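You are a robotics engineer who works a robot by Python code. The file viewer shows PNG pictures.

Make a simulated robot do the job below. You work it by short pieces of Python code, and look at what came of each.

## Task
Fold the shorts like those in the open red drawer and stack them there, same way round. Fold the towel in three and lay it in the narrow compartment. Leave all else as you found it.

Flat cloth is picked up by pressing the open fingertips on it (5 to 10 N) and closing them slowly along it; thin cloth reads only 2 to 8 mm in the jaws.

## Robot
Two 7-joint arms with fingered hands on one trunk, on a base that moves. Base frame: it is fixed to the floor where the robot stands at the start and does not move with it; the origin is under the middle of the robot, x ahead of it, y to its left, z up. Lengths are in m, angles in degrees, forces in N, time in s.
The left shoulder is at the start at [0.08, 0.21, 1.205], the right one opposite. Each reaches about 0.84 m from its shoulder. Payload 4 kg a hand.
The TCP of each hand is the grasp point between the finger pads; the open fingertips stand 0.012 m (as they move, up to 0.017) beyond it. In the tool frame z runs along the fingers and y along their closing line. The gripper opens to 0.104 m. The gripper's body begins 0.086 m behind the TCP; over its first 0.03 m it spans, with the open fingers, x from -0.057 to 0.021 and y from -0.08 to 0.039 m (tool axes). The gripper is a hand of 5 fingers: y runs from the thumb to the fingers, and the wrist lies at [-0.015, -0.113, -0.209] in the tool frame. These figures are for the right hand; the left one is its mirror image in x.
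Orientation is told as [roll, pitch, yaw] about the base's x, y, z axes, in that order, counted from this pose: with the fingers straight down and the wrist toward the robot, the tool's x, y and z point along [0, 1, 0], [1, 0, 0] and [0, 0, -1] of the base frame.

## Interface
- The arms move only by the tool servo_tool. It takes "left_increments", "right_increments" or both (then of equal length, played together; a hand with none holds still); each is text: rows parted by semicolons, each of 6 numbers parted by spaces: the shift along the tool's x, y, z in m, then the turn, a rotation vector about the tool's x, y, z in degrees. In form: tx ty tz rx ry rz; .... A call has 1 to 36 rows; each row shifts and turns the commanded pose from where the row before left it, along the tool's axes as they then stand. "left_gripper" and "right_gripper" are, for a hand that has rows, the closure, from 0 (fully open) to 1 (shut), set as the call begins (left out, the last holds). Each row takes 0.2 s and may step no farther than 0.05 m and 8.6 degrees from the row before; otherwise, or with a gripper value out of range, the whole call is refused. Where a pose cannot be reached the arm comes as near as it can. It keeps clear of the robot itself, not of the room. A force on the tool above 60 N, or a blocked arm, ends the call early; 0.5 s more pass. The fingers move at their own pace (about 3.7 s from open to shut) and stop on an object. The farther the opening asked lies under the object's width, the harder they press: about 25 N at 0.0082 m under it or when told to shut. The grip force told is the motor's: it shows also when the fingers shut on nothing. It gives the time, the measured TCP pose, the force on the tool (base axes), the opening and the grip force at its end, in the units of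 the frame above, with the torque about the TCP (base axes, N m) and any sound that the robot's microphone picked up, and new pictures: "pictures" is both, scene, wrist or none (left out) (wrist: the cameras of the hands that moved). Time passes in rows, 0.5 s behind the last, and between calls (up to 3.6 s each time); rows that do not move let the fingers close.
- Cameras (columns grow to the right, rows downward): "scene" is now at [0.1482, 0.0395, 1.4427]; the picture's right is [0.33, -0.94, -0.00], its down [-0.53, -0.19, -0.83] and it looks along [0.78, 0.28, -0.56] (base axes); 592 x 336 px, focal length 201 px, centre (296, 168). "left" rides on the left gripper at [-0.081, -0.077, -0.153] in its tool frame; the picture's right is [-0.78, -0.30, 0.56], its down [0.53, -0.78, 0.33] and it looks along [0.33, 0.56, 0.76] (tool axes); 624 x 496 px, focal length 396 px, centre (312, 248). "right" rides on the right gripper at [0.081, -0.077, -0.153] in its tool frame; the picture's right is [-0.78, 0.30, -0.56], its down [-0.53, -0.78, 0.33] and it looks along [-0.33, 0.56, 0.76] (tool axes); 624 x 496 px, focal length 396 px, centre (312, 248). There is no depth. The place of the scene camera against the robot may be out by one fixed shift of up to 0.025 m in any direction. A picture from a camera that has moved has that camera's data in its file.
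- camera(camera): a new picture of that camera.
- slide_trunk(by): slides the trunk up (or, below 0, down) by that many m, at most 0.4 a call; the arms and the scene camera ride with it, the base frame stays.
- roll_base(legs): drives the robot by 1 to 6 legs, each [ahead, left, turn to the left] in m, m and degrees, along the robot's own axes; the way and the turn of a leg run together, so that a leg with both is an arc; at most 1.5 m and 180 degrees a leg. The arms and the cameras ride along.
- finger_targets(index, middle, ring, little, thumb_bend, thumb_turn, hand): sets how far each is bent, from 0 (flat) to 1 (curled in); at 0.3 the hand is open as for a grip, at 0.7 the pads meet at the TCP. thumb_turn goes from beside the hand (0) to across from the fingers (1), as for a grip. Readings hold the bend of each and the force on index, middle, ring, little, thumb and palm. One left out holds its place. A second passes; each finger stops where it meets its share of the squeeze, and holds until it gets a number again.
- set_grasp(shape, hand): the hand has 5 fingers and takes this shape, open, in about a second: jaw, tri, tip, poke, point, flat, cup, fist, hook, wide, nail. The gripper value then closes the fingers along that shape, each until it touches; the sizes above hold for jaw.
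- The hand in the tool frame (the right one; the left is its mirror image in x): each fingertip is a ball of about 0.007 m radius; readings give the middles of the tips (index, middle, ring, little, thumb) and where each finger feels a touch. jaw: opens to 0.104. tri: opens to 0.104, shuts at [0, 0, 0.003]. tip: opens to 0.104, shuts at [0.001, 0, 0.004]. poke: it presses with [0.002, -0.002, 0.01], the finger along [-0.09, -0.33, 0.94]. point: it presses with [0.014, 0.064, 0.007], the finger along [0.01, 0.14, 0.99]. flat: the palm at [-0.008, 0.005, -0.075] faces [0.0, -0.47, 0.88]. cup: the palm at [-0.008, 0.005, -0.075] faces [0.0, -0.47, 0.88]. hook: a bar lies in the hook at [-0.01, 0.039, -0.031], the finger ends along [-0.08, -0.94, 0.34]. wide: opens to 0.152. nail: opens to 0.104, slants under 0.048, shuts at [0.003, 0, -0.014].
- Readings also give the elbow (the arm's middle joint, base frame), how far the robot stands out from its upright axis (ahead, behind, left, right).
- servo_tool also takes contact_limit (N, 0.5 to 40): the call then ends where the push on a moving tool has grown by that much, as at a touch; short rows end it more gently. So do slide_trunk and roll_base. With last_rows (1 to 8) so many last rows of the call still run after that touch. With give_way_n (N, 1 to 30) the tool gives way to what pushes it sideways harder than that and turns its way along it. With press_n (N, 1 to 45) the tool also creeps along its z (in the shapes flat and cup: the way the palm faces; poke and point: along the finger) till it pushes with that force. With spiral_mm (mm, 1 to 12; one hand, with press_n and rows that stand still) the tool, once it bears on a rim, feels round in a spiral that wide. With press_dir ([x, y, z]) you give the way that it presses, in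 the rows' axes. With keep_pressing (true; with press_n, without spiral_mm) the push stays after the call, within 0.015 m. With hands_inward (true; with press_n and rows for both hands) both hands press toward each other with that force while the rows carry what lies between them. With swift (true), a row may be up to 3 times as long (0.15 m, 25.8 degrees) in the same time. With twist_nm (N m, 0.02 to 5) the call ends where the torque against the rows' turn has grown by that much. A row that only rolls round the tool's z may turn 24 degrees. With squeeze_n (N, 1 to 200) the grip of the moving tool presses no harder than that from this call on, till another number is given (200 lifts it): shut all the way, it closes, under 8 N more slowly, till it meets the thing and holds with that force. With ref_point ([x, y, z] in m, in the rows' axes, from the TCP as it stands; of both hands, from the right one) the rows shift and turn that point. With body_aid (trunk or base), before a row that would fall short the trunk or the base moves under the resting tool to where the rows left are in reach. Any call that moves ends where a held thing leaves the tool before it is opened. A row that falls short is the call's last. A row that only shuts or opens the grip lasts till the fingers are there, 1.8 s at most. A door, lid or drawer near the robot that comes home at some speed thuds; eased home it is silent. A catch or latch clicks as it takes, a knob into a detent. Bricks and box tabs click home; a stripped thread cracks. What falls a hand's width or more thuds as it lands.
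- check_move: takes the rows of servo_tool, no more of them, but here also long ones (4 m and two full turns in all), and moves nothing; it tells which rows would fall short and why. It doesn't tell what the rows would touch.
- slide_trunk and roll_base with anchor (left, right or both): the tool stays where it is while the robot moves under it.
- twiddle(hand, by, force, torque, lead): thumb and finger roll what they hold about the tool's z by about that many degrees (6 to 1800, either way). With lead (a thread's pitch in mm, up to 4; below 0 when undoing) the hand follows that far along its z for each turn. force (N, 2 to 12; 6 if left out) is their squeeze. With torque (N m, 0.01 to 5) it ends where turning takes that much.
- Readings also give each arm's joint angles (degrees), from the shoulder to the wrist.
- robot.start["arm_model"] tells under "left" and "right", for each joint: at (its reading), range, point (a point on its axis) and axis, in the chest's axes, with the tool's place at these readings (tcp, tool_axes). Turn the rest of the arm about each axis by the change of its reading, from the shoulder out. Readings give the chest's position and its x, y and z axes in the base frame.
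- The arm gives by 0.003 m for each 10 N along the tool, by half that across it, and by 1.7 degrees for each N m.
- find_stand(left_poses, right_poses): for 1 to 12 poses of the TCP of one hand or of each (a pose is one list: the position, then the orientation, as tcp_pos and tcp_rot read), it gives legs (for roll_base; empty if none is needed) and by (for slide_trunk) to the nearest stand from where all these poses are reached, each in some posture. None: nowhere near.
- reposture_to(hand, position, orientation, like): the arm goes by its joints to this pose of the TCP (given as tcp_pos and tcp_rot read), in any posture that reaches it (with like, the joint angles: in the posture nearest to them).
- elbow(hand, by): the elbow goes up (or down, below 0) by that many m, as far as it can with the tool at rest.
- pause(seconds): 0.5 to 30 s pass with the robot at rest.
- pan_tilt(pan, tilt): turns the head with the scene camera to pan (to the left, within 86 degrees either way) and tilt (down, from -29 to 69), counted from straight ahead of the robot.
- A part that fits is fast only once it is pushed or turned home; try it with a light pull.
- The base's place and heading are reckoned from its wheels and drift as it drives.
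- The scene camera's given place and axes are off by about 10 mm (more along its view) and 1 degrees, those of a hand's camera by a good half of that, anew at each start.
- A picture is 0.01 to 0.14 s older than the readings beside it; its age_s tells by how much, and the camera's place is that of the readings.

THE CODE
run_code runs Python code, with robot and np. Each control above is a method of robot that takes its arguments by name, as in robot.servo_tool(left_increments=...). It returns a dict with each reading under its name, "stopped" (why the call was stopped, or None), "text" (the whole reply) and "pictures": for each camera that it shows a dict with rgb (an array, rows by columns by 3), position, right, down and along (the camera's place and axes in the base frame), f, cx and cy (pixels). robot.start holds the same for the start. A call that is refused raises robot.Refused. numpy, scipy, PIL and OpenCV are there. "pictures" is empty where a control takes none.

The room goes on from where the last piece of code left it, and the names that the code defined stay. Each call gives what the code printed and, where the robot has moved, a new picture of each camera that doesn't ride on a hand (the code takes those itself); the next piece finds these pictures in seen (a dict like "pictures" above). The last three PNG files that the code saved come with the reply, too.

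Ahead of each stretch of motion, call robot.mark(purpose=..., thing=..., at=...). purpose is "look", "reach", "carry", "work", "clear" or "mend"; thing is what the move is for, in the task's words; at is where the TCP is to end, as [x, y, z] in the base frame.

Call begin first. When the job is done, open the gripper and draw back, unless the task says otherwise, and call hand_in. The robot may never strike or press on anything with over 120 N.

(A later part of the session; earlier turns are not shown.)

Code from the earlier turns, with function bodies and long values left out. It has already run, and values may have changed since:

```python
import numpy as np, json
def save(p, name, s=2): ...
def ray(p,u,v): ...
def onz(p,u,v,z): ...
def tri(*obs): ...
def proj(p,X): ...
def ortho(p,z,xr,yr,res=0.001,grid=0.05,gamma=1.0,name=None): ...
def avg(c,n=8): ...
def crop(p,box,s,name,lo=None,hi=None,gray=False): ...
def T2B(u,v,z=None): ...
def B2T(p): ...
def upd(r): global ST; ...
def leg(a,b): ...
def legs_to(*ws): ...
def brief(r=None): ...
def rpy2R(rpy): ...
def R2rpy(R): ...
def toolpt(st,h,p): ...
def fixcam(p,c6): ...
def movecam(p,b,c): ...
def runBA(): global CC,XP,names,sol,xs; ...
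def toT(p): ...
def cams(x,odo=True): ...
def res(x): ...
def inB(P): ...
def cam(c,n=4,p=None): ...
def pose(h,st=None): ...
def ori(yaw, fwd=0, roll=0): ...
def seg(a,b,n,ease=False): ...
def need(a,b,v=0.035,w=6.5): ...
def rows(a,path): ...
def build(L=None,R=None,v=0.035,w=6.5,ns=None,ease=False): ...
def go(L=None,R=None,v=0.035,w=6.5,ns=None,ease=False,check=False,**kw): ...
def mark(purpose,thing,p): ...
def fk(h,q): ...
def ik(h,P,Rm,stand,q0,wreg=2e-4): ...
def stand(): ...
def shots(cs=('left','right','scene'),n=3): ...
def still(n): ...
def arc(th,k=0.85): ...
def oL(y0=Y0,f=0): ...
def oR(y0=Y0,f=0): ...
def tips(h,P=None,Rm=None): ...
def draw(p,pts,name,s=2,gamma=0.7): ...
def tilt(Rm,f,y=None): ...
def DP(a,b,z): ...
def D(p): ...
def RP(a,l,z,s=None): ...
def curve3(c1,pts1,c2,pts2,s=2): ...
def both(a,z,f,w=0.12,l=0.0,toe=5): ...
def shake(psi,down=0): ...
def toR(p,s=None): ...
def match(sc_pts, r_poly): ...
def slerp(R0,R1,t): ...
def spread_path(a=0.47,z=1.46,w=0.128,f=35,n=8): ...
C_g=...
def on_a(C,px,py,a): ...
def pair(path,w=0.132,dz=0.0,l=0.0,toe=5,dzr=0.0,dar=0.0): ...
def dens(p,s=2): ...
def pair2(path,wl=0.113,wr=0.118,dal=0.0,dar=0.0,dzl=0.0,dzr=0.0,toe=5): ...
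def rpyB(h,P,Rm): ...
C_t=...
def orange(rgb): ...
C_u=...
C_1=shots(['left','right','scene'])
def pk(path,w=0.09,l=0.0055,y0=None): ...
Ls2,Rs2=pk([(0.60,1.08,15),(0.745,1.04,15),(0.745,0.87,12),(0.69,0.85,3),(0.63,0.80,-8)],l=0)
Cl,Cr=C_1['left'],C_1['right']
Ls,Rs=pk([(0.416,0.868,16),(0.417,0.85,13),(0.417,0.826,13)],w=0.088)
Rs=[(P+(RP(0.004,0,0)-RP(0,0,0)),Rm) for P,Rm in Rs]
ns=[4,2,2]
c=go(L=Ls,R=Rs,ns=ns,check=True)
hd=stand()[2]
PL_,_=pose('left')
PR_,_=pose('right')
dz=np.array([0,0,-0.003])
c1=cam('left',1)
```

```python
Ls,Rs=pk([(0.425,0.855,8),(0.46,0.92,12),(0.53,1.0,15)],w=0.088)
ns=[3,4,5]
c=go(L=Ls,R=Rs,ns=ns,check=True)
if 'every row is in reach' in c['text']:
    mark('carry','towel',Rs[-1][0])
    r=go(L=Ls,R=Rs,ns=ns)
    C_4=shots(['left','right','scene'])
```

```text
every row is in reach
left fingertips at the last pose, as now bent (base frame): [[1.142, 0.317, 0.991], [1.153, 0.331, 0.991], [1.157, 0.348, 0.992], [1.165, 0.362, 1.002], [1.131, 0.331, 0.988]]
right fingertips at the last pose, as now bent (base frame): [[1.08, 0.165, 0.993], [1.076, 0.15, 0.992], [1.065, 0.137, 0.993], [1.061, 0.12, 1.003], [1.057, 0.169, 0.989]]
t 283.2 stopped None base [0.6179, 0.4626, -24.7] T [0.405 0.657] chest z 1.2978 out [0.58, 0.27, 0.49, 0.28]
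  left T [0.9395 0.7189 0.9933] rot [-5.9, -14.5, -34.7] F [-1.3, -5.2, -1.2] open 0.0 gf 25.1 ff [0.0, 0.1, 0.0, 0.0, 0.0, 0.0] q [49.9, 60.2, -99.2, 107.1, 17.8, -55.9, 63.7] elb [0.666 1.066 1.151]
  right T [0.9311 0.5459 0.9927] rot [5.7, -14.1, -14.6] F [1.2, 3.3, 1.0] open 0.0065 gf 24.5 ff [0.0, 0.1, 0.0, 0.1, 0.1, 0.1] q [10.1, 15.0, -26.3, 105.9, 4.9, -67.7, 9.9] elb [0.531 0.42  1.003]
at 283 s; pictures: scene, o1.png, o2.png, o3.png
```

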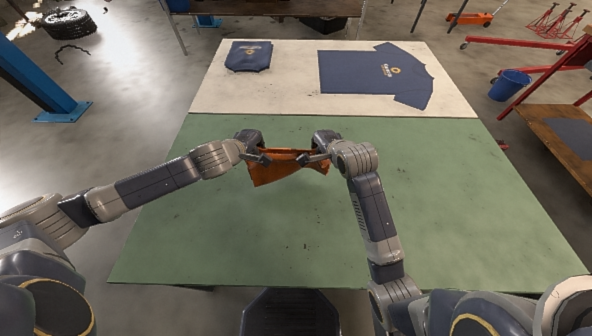

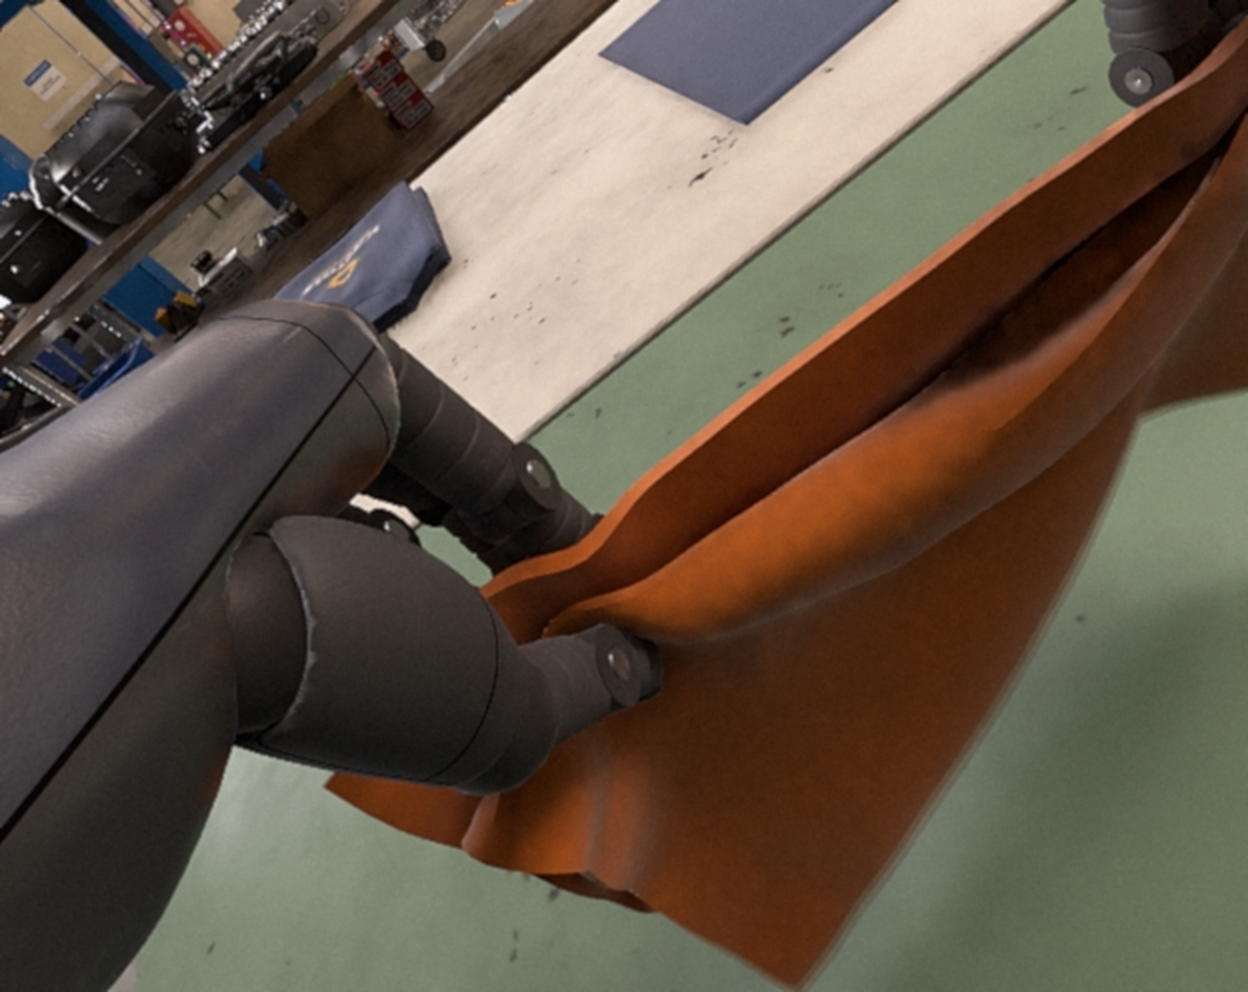

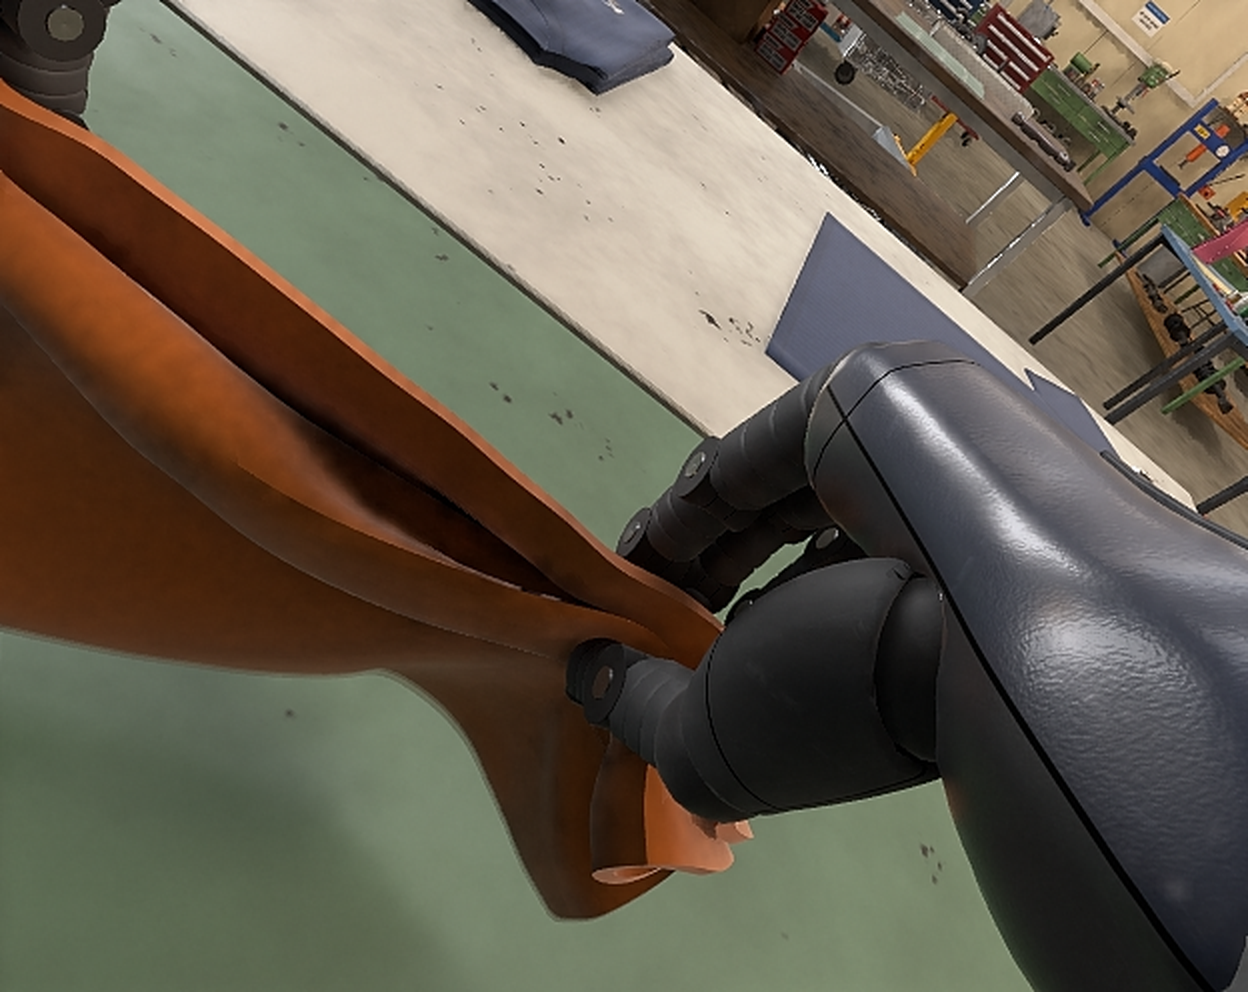

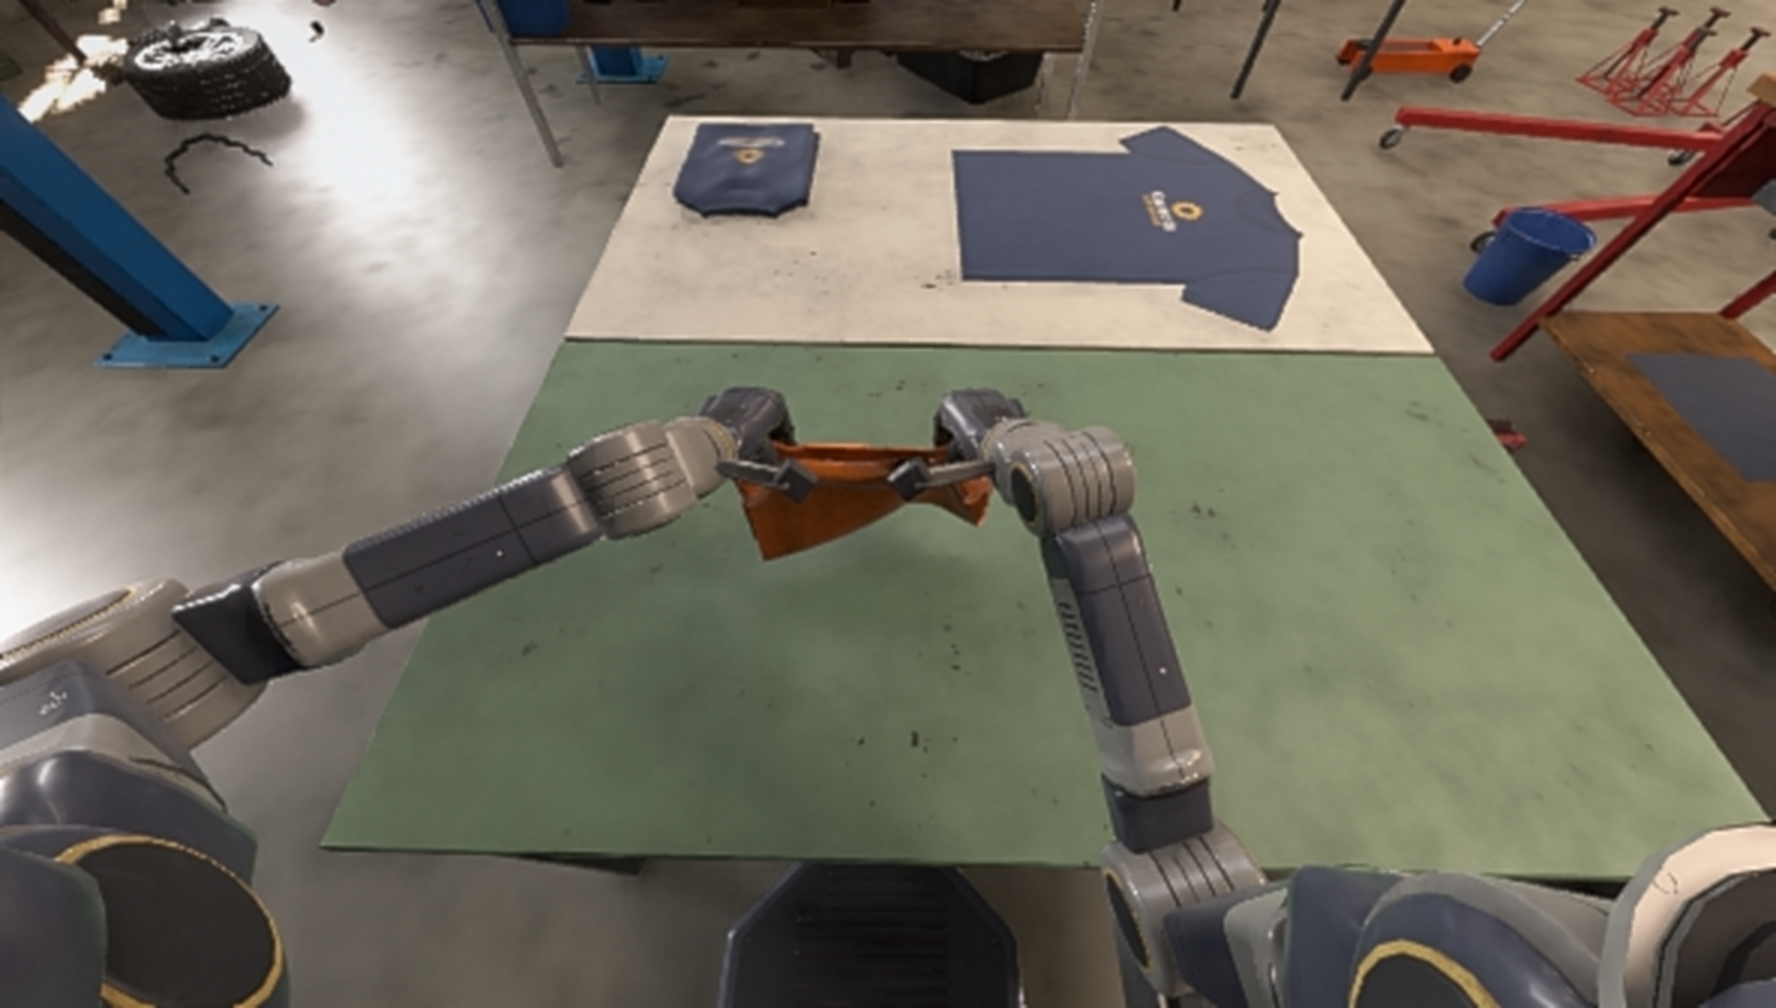

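```python
C_5=shots(['left','right','scene'])
crop(C_5['scene'],(230,120,350,210),10,'o3.png',lo=0,hi=200)
```

```text
at 285 s; pictures: o1.png, o2.png, o3.png
```

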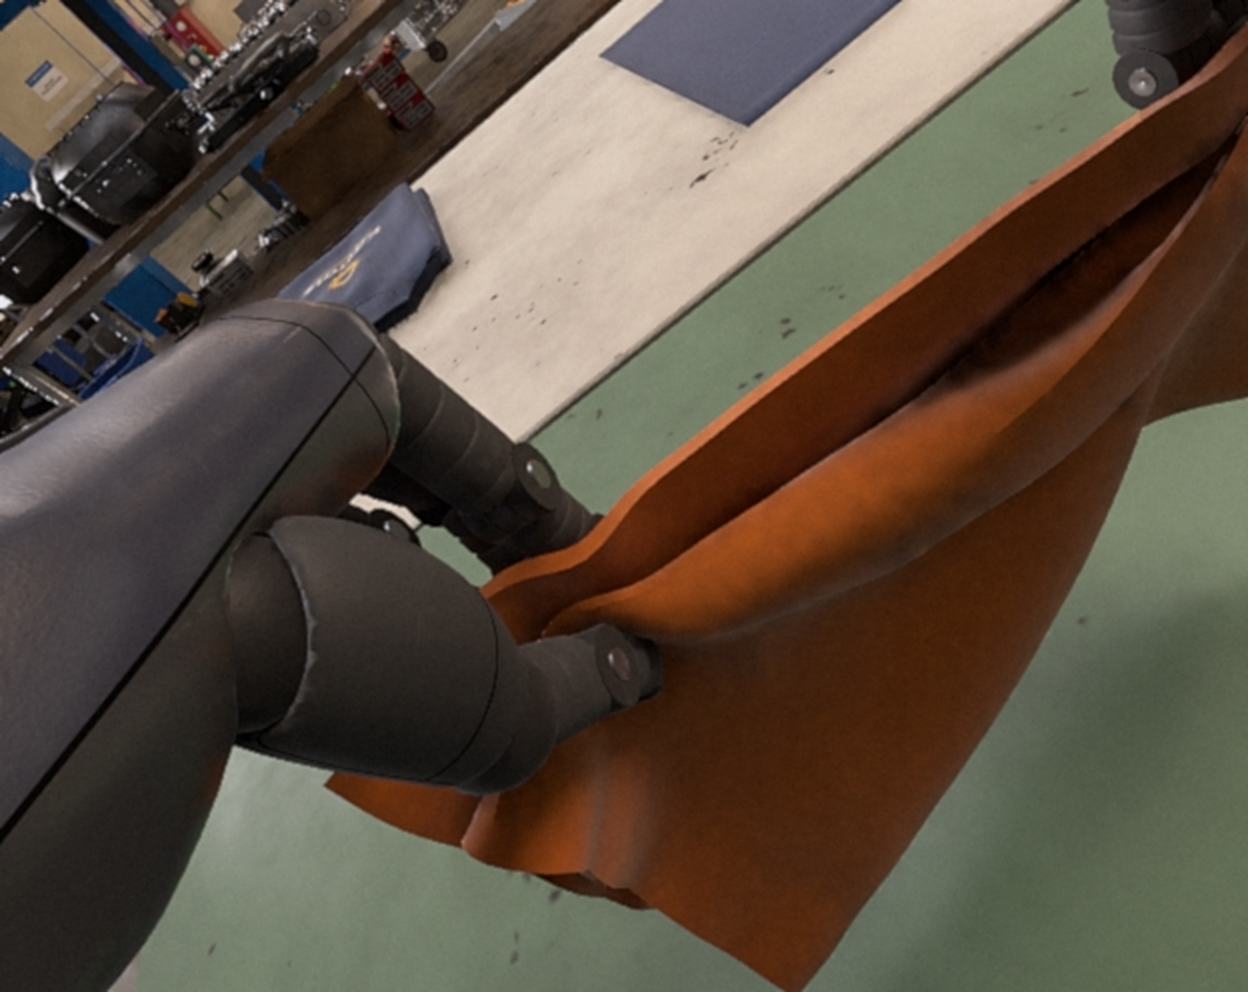

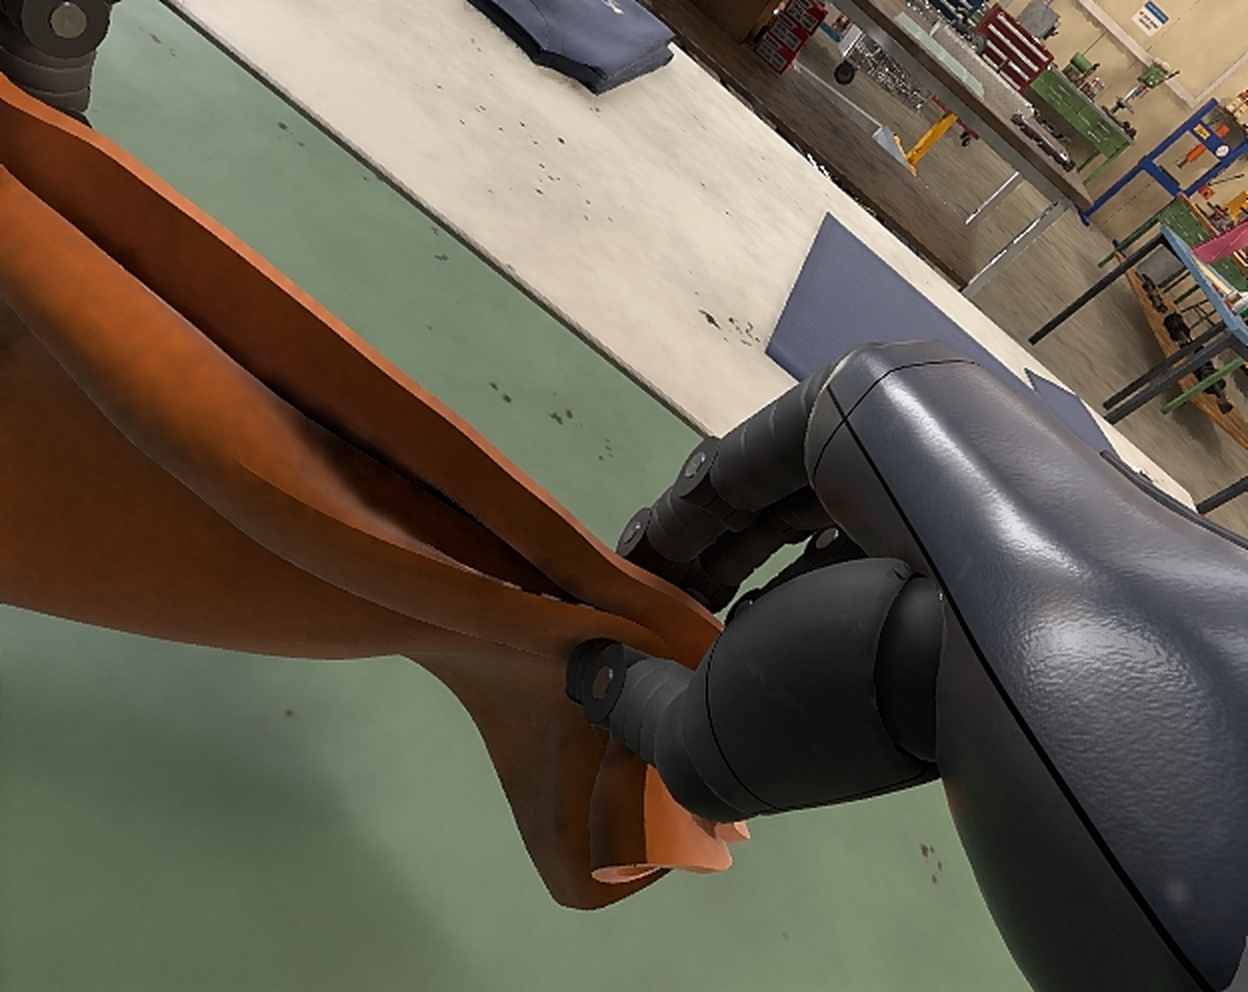

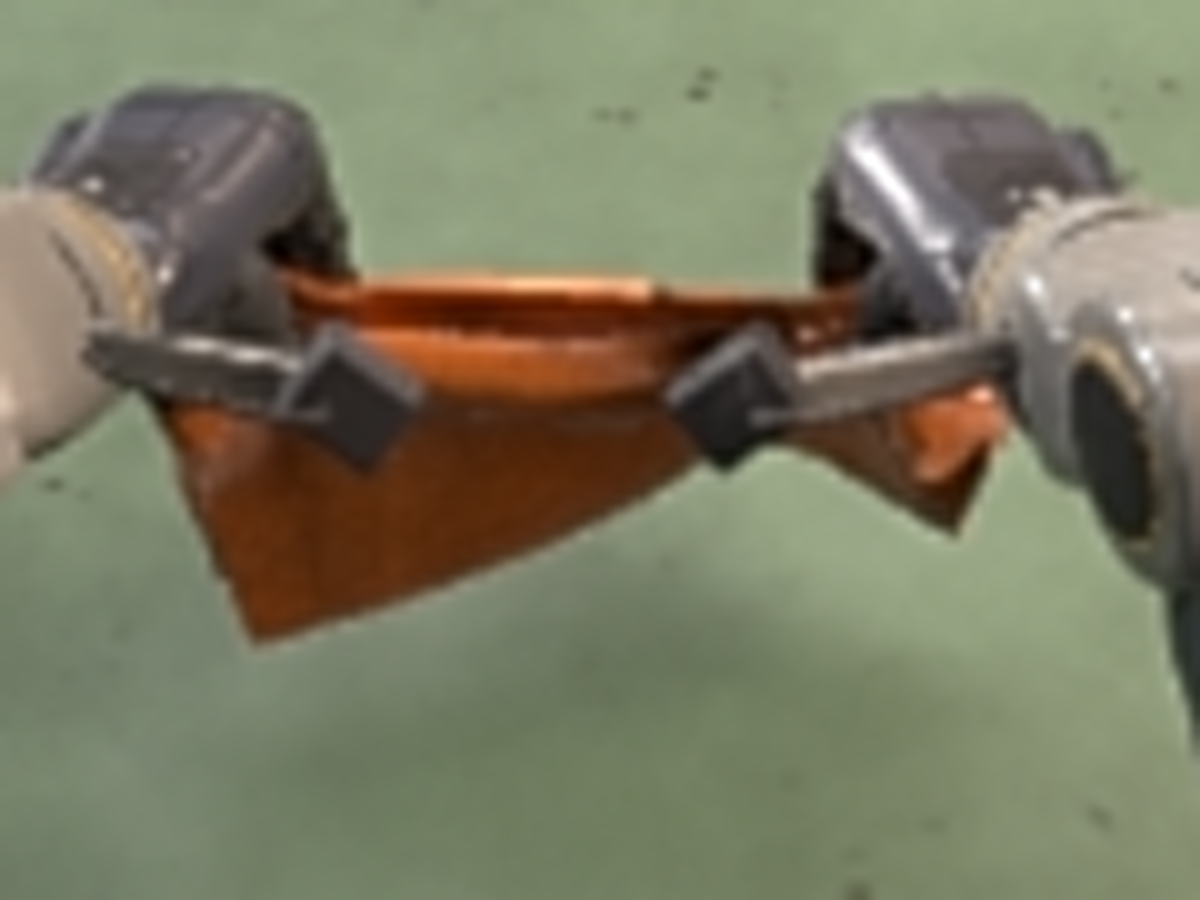

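```python
Cl,Cr,Cs=C_5['left'],C_5['right'],C_5['scene']
def T(*o):
    P,e=tri(*o); return toR(P),e
print('left corner',T((Cl,797/2,996/2),(Cs,255.7,184.5)))
print('cusp',T((Cl,1141/2,425/2),(Cr,402/2,657/2)),T((Cr,402/2,657/2),(Cs,308,164.5)))
print('right corner',T((Cr,565/2,908/2),(Cs,325.7,173.3)))
print('right top',T((Cr,600/2,880/2),(Cs,323,168)))
Lp=dens([(797,996),(880,880),(980,740),(1060,595),(1110,505),(1141,425)])
for s in [(265,182),(275,178),(285,173.5),(295,168.8)]:
    b=min((T((Cl,x,y),(Cs,s[0],s[1])) for x,y in Lp),key=lambda t:max(t[1])); print(s,b)
print(toR(pose('left')[0]),toR(pose('right')[0]))
```

```text
left corner (array([0.484, 0.123, 0.876]), [0.0004, 0.0004])
cusp (array([ 0.532, -0.043,  0.934]), [0.0012, 0.0012]) (array([ 0.439, -0.044,  1.073]), [0.0079, 0.0079])
right corner (array([ 0.512, -0.124,  0.91 ]), [0.0001, 0.0001])
right top (array([ 0.495, -0.106,  0.968]), [0.0002, 0.0002])
(265, 182) (array([0.497, 0.091, 0.872]), [0.0002, 0.0002])
(275, 178) (array([0.5  , 0.054, 0.894]), [0.0003, 0.0003])
(285, 173.5) (array([0.506, 0.018, 0.915]), [0.0001, 0.0001])
(295, 168.8) (array([ 0.517, -0.016,  0.929]), [0.0001, 0.0001])
[0.53  0.092 0.993] [ 0.531 -0.081  0.993]
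at 285 s; pictures: none, as the robot has not moved
```

```python
Cg=C_g['scene']
ortho(Cg,0.755,(0.05,0.70),(-0.32,0.48),res=0.0008,name='o1.png')
print('edge now',[np.round(onz(C_5['scene'],x/3,y/3,0.80),3) for x,y in [(600,856),(1050,866)]])
Cu=C_u['scene']
print('edge u',[np.round(onz(Cu,x/3,y/3,0.80),3) for x,y in [(600,854),(1050,865),(1340,871)]])
Ct=C_t['scene']
print('left wall',[np.round(onz(Ct,x/3,y/3,0.755),3) for x,y in [(1108,873),(1135,873),(1119,1000)]])
print('edge g',[np.round(onz(Cg,x/3,y/3,0.80),3) for x,y in [(600,920),(875,645),(1130,383)]])
print('wall g',[np.round(onz(Cg,x/3,y/3,0.755),3) for x,y in [(873,653),(1062,852)]])
```

```text
edge now [array([0.598, 0.912, 0.8  ]), array([0.568, 0.462, 0.8  ])]
edge u [array([0.598, 0.913, 0.8  ]), array([0.567, 0.462, 0.8  ]), array([0.548, 0.173, 0.8  ])]
left wall [array([0.561, 0.391, 0.755]), array([0.56 , 0.362, 0.755]), array([0.458, 0.407, 0.755])]
edge g [array([0.591, 0.807, 0.8  ]), array([0.556, 0.359, 0.8  ]), array([ 0.515, -0.291,  0.8  ])]
wall g [array([0.559, 0.361, 0.755]), array([0.208, 0.399, 0.755])]
at 285 s; pictures: o1.png
```

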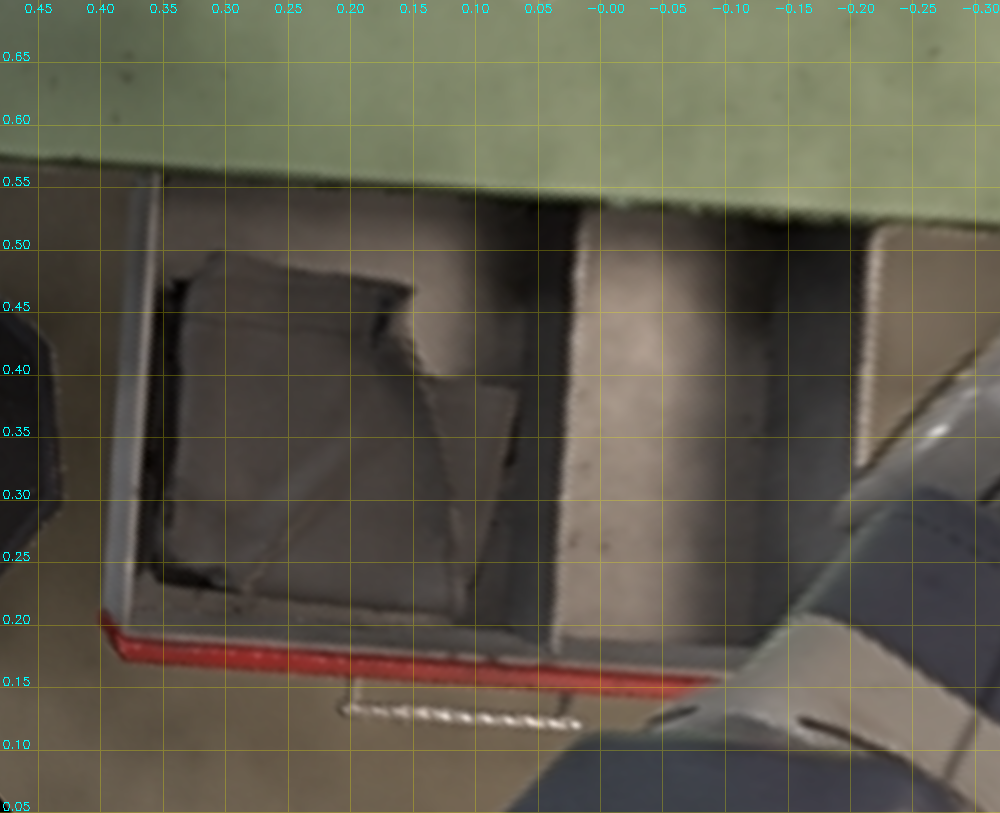

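```python
lg=legs_to((0.335,0.645,-40),(0.347,0.57,-93.7)); print(lg)
mark('carry','towel',np.array([0.225,0.05,0.993]))
r=upd(robot.roll_base(legs=lg)); brief()
C_6=shots(['left','right','scene'])
```

```text
[[-0.0621, -0.0376, -36.8], [0.0764, -0.0191, -53.7]]
t 289.3 stopped None base [0.5315, 0.4005, -115.6] T [0.348 0.567] chest z 1.2978 out [0.58, 0.27, 0.5, 0.28]
  left T [0.4039 0.0374 0.994 ] rot [-6.2, -14.6, -125.4] F [-5.0, 1.7, -1.7] open 0.0 gf 24.9 ff [0.0, 0.1, 0.0, 0.0, 0.0, 0.0] q [50.1, 60.2, -99.1, 107.1, 18.1, -55.5, 63.6] elb [0.754 0.308 1.152]
  right T [0.2315 0.0481 0.9933] rot [5.7, -14.1, -105.2] F [4.5, -2.1, -0.4] open 0.0054 gf 25.1 ff [0.0, 0.1, 0.0, 0.1, 0.0, 0.0] q [10.1, 14.9, -26.3, 106.0, 5.0, -67.7, 9.8] elb [0.11  0.45  1.003]
at 289 s; pictures: scene, o1.png, o2.png, o3.png
```

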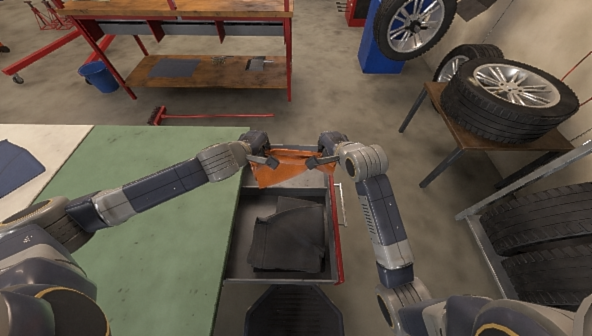

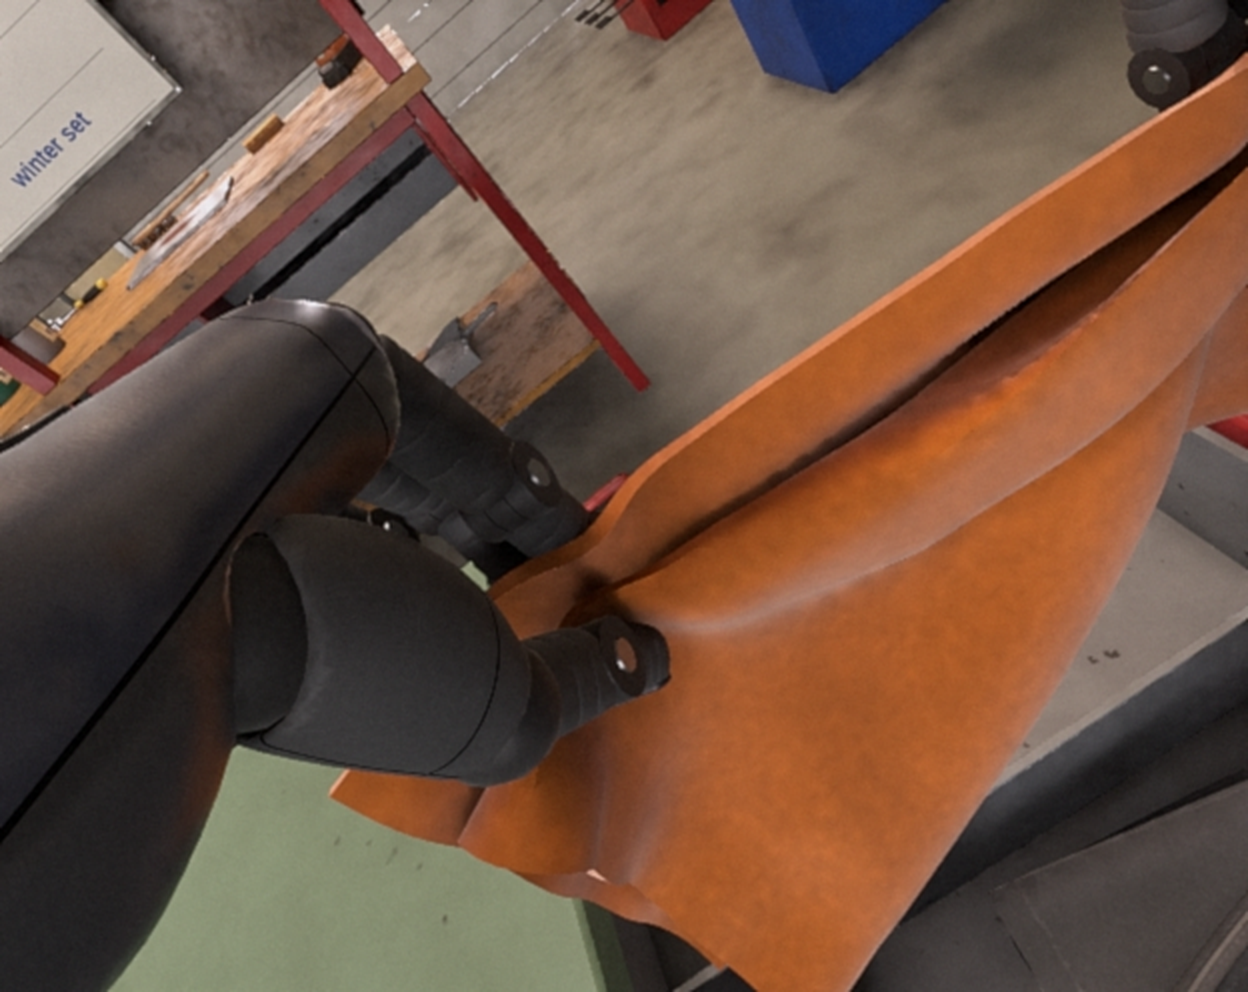

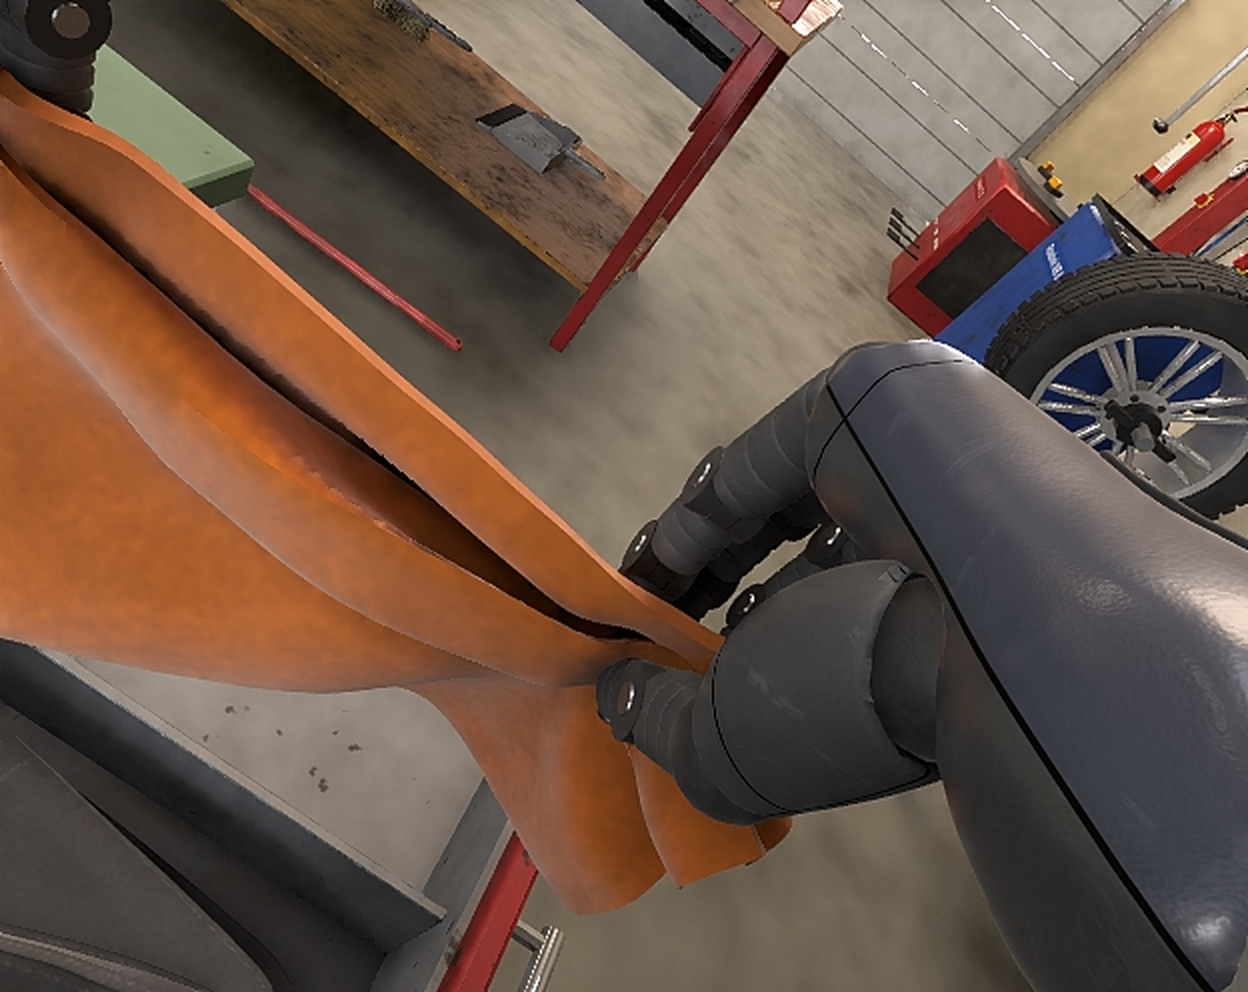

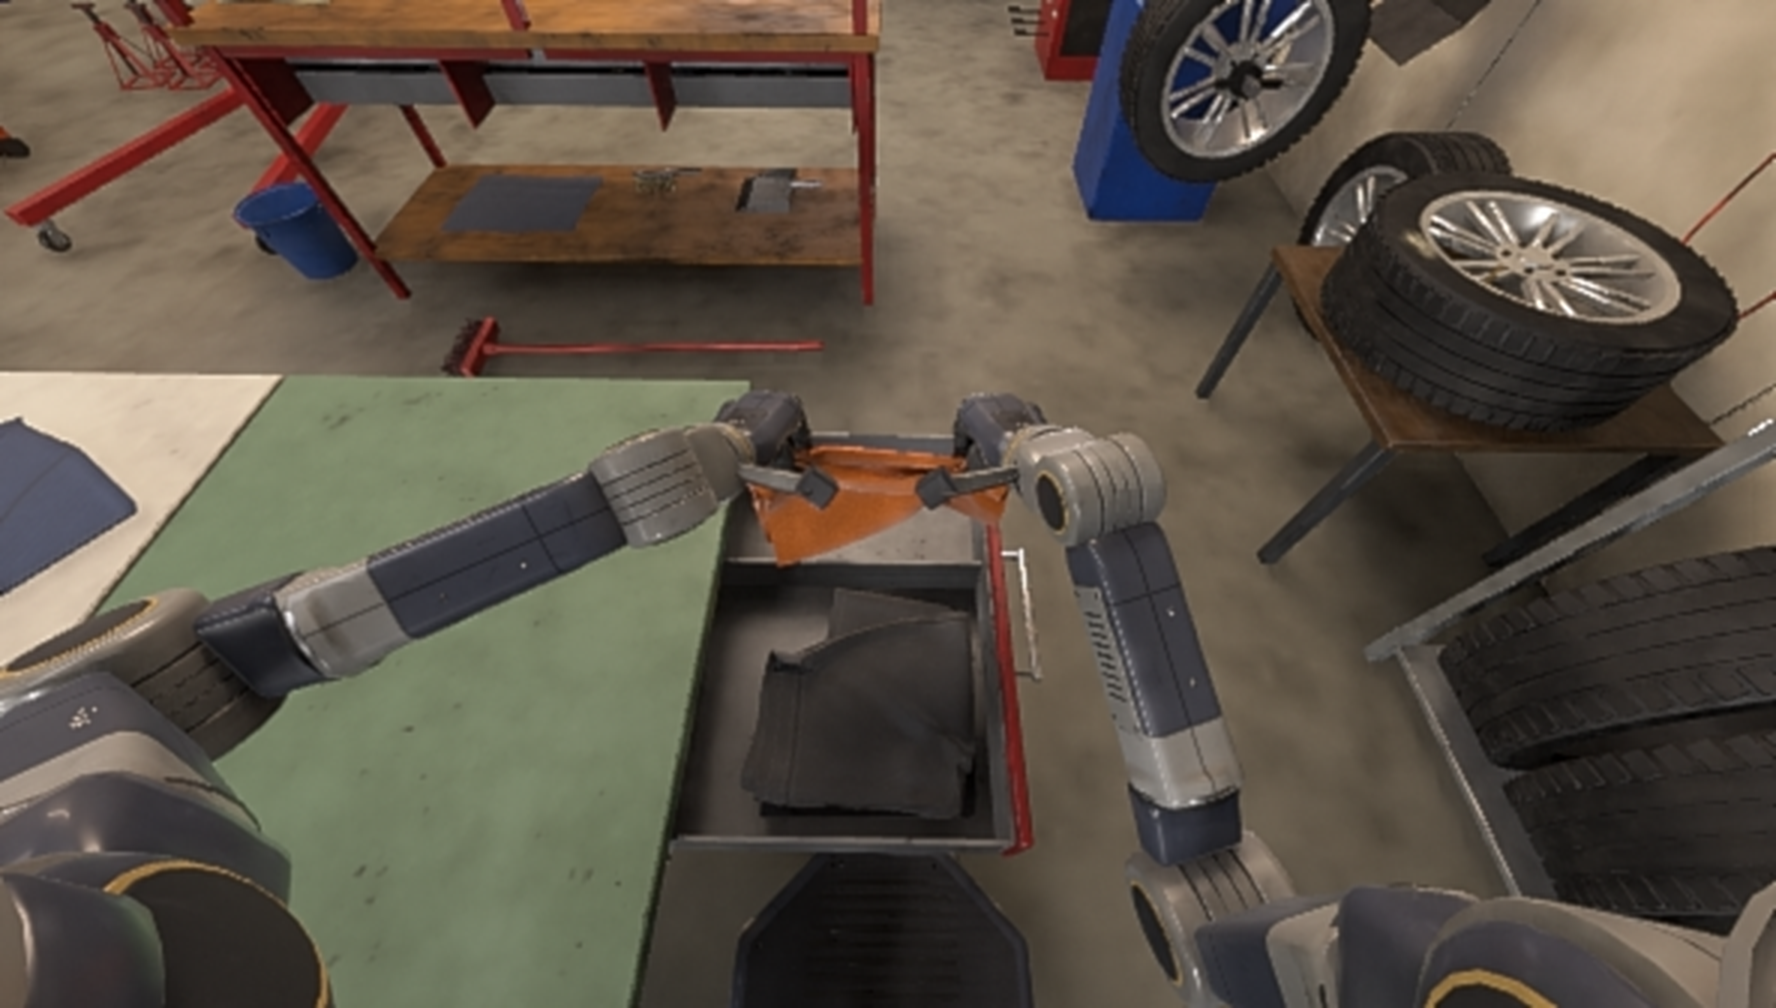

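```python
Cl,Cr=C_6['left'],C_6['right']; Cs=cam('scene',10)
crop(Cs,(230,120,350,210),10,'o1.png',lo=0,hi=200)
print('table corner',T((Cr,253/2,163/2),(Cs,750/3,381/3)), toR(onz(Cs,750/3,381/3,0.80)))
print('table edge',[toR(onz(Cs,x/3,y/3,0.80)) for x,y in [(723,540),(690,720),(668,850)]], [toR(onz(Cl,x/2,y/2,0.80)) for x,y in [(580,903),(603,990)]])
print('divider end',T((Cr,445/2,913/2),(Cs,981/3,563/3)))
for z in (0.735,0.745,0.755):
    print(z,'div R',[toR(onz(Cr,x/2,y/2,z)) for x,y in [(40,650),(250,785),(443,910)]],'div L',[toR(onz(Cl,x/2,y/2,z)) for x,y in [(995,790),(1247,605)]],'div S',[toR(onz(Cs,x/3,y/3,z)) for x,y in [(730,559),(850,561),(978,563)]])
for z in (0.745,0.755,0.765):
    print(z,'far S',[toR(onz(Cs,x/3,y/3,z)) for x,y in [(815,434),(950,437)]], 'near wall',[toR(onz(Cs,x/3,y/3,z)) for x,y in [(680,838),(1005,843)]])
for z in (0.755,0.765,0.775):
    print(z,'red inner R',[toR(onz(Cr,x/2,y/2,z)) for x,y in [(513,835),(440,990)]],'red inner S',[toR(onz(Cs,x/3,y/3,z)) for x,y in [(987,535),(1003,700),(1017,840)]],'L',[toR(onz(Cl,x/2,y/2,z)) for x,y in [(1205,427),(1247,447)]])
print('floor/front wall', [toR(onz(Cr,x/2,y/2,0.645)) for x,y in [(483,778),(422,890)]],[toR(onz(Cl,x/2,y/2,0.645)) for x,y in [(1160,510),(1247,570)]])
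```

```text
table corner (array([0.85 , 0.23 , 0.794]), [0.0014, 0.0014]) [0.846 0.228 0.8  ]
table edge [array([0.546, 0.222, 0.8  ]), array([0.311, 0.22 , 0.8  ]), array([0.183, 0.217, 0.8  ])] [array([0.582, 0.223, 0.8  ]), array([0.544, 0.224, 0.8  ])]
divider end (array([ 0.565, -0.139,  0.712]), [0.0, 0.0])
0.735 div R [array([0.552, 0.085, 0.735]), array([ 0.555, -0.023,  0.735]), array([ 0.557, -0.131,  0.735])] div L [array([0.548, 0.043, 0.735]), array([ 0.553, -0.092,  0.735])] div S [array([0.553, 0.227, 0.735]), array([0.553, 0.054, 0.735]), array([ 0.552, -0.13 ,  0.735])]
0.745 div R [array([0.548, 0.082, 0.745]), array([ 0.551, -0.023,  0.745]), array([ 0.553, -0.129,  0.745])] div L [array([0.544, 0.043, 0.745]), array([ 0.549, -0.088,  0.745])] div S [array([0.548, 0.224, 0.745]), array([0.547, 0.053, 0.745]), array([ 0.547, -0.129,  0.745])]
0.755 div R [array([0.545, 0.079, 0.755]), array([ 0.547, -0.023,  0.755]), array([ 0.549, -0.126,  0.755])] div L [array([0.54 , 0.043, 0.755]), array([ 0.545, -0.085,  0.755])] div S [array([0.542, 0.221, 0.755]), array([0.542, 0.053, 0.755]), array([ 0.542, -0.127,  0.755])]
0.745 far S [array([0.783, 0.122, 0.745]), array([ 0.78 , -0.099,  0.745])] near wall [array([0.199, 0.223, 0.745]), array([ 0.199, -0.134,  0.745])]
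0.755 far S [array([0.774, 0.12 , 0.755]), array([ 0.772, -0.098,  0.755])] near wall [array([0.198, 0.22 , 0.755]), array([ 0.198, -0.132,  0.755])]
0.765 far S [array([0.765, 0.119, 0.765]), array([ 0.763, -0.097,  0.765])] near wall [array([0.197, 0.217, 0.765]), array([ 0.197, -0.13 ,  0.765])]
0.755 red inner R [array([ 0.597, -0.141,  0.755]), array([ 0.522, -0.141,  0.755])] red inner S [array([ 0.588, -0.143,  0.755]), array([ 0.352, -0.144,  0.755]), array([ 0.201, -0.145,  0.755])] L [array([ 0.622, -0.142,  0.755]), array([ 0.602, -0.143,  0.755])]
0.765 red inner R [array([ 0.592, -0.138,  0.765]), array([ 0.519, -0.138,  0.765])] red inner S [array([ 0.582, -0.141,  0.765]), array([ 0.349, -0.142,  0.765]), array([ 0.2  , -0.143,  0.765])] L [array([ 0.616, -0.137,  0.765]), array([ 0.596, -0.138,  0.765])]
0.775 red inner R [array([ 0.586, -0.135,  0.775]), array([ 0.516, -0.135,  0.775])] red inner S [array([ 0.575, -0.139,  0.775]), array([ 0.346, -0.14 ,  0.775]), array([ 0.199, -0.141,  0.775])] L [array([ 0.61 , -0.132,  0.775]), array([ 0.591, -0.133,  0.775])]
floor/front wall [array([ 0.673, -0.137,  0.645]), array([ 0.594, -0.137,  0.645])] [array([ 0.661, -0.14 ,  0.645]), array([ 0.604, -0.14 ,  0.645])]
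at 289 s; pictures: o1.png
```

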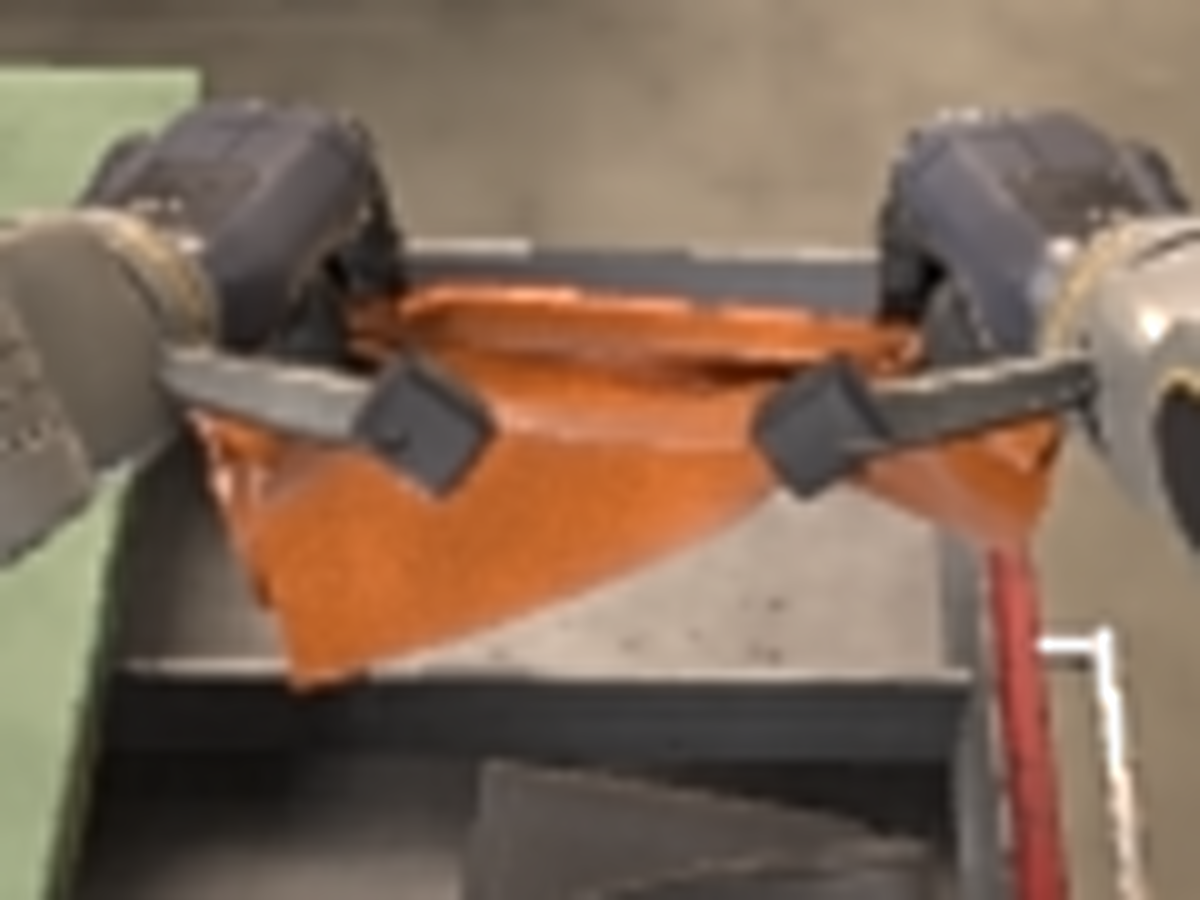

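```python
W=0.0855; LC=0.042; Y0=stand()[2]+0.5
def pk2(path,dz=0.0,w=None):
    return pk([(a,z+dz,f) for a,z,f in path],w=W if w is None else w,l=LC,y0=Y0)
out=[(0.62,1.0,22),(0.76,0.99,35),(0.82,0.975,39)]
drag=[(0.77,0.815,38),(0.725,0.785,35),(0.69,0.75,27),(0.665,0.725,20),(0.642,0.705,12)]
L1,R1=pk2(out); L2,R2=pk2(drag,dz=0.14)
c=go(L=L1+L2,R=R1+R2,ns=[3,4,3,2,2,2,2,2],check=True)
if 'every row is in reach' in c['text']:
    mark('carry','towel',R1[-1][0])
    r=go(L=L1,R=R1,ns=[4,5,4])
    C_7=shots(['left','right','scene'])
```

```text
every row is in reach
left fingertips at the last pose, as now bent (base frame): [[0.358, -0.238, 0.841], [0.373, -0.246, 0.842], [0.391, -0.249, 0.844], [0.404, -0.258, 0.853], [0.371, -0.225, 0.84]]
right fingertips at the last pose, as now bent (base frame): [[0.214, -0.171, 0.843], [0.201, -0.17, 0.842], [0.186, -0.16, 0.845], [0.172, -0.153, 0.854], [0.212, -0.151, 0.842]]
t 292.4 stopped None base [0.5316, 0.4005, -115.6] T [0.348 0.567] chest z 1.2986 out [0.86, 0.27, 0.34, 0.28]
  left T [ 0.4146 -0.2611  0.9738] rot [-6.3, -38.8, -125.1] F [-1.2, 0.7, -2.3] open 0.0 gf 25.6 ff [0.0, 0.0, 0.0, 0.0, 0.0, 0.1] q [9.3, 59.8, -57.4, 23.0, -6.0, 4.7, 59.2] elb [0.592 0.225 1.138]
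  right T [ 0.2451 -0.2494  0.9733] rot [5.9, -38.8, -105.0] F [1.5, 1.0, 0.0] open 0.0054 gf 25.4 ff [0.0, 0.0, 0.0, 0.0, 0.0, 0.0] q [-3.8, 60.1, -39.2, 16.8, 23.2, 2.8, 16.1] elb [0.119 0.253 1.135]
at 293 s; pictures: scene, o1.png, o2.png, o3.png
```

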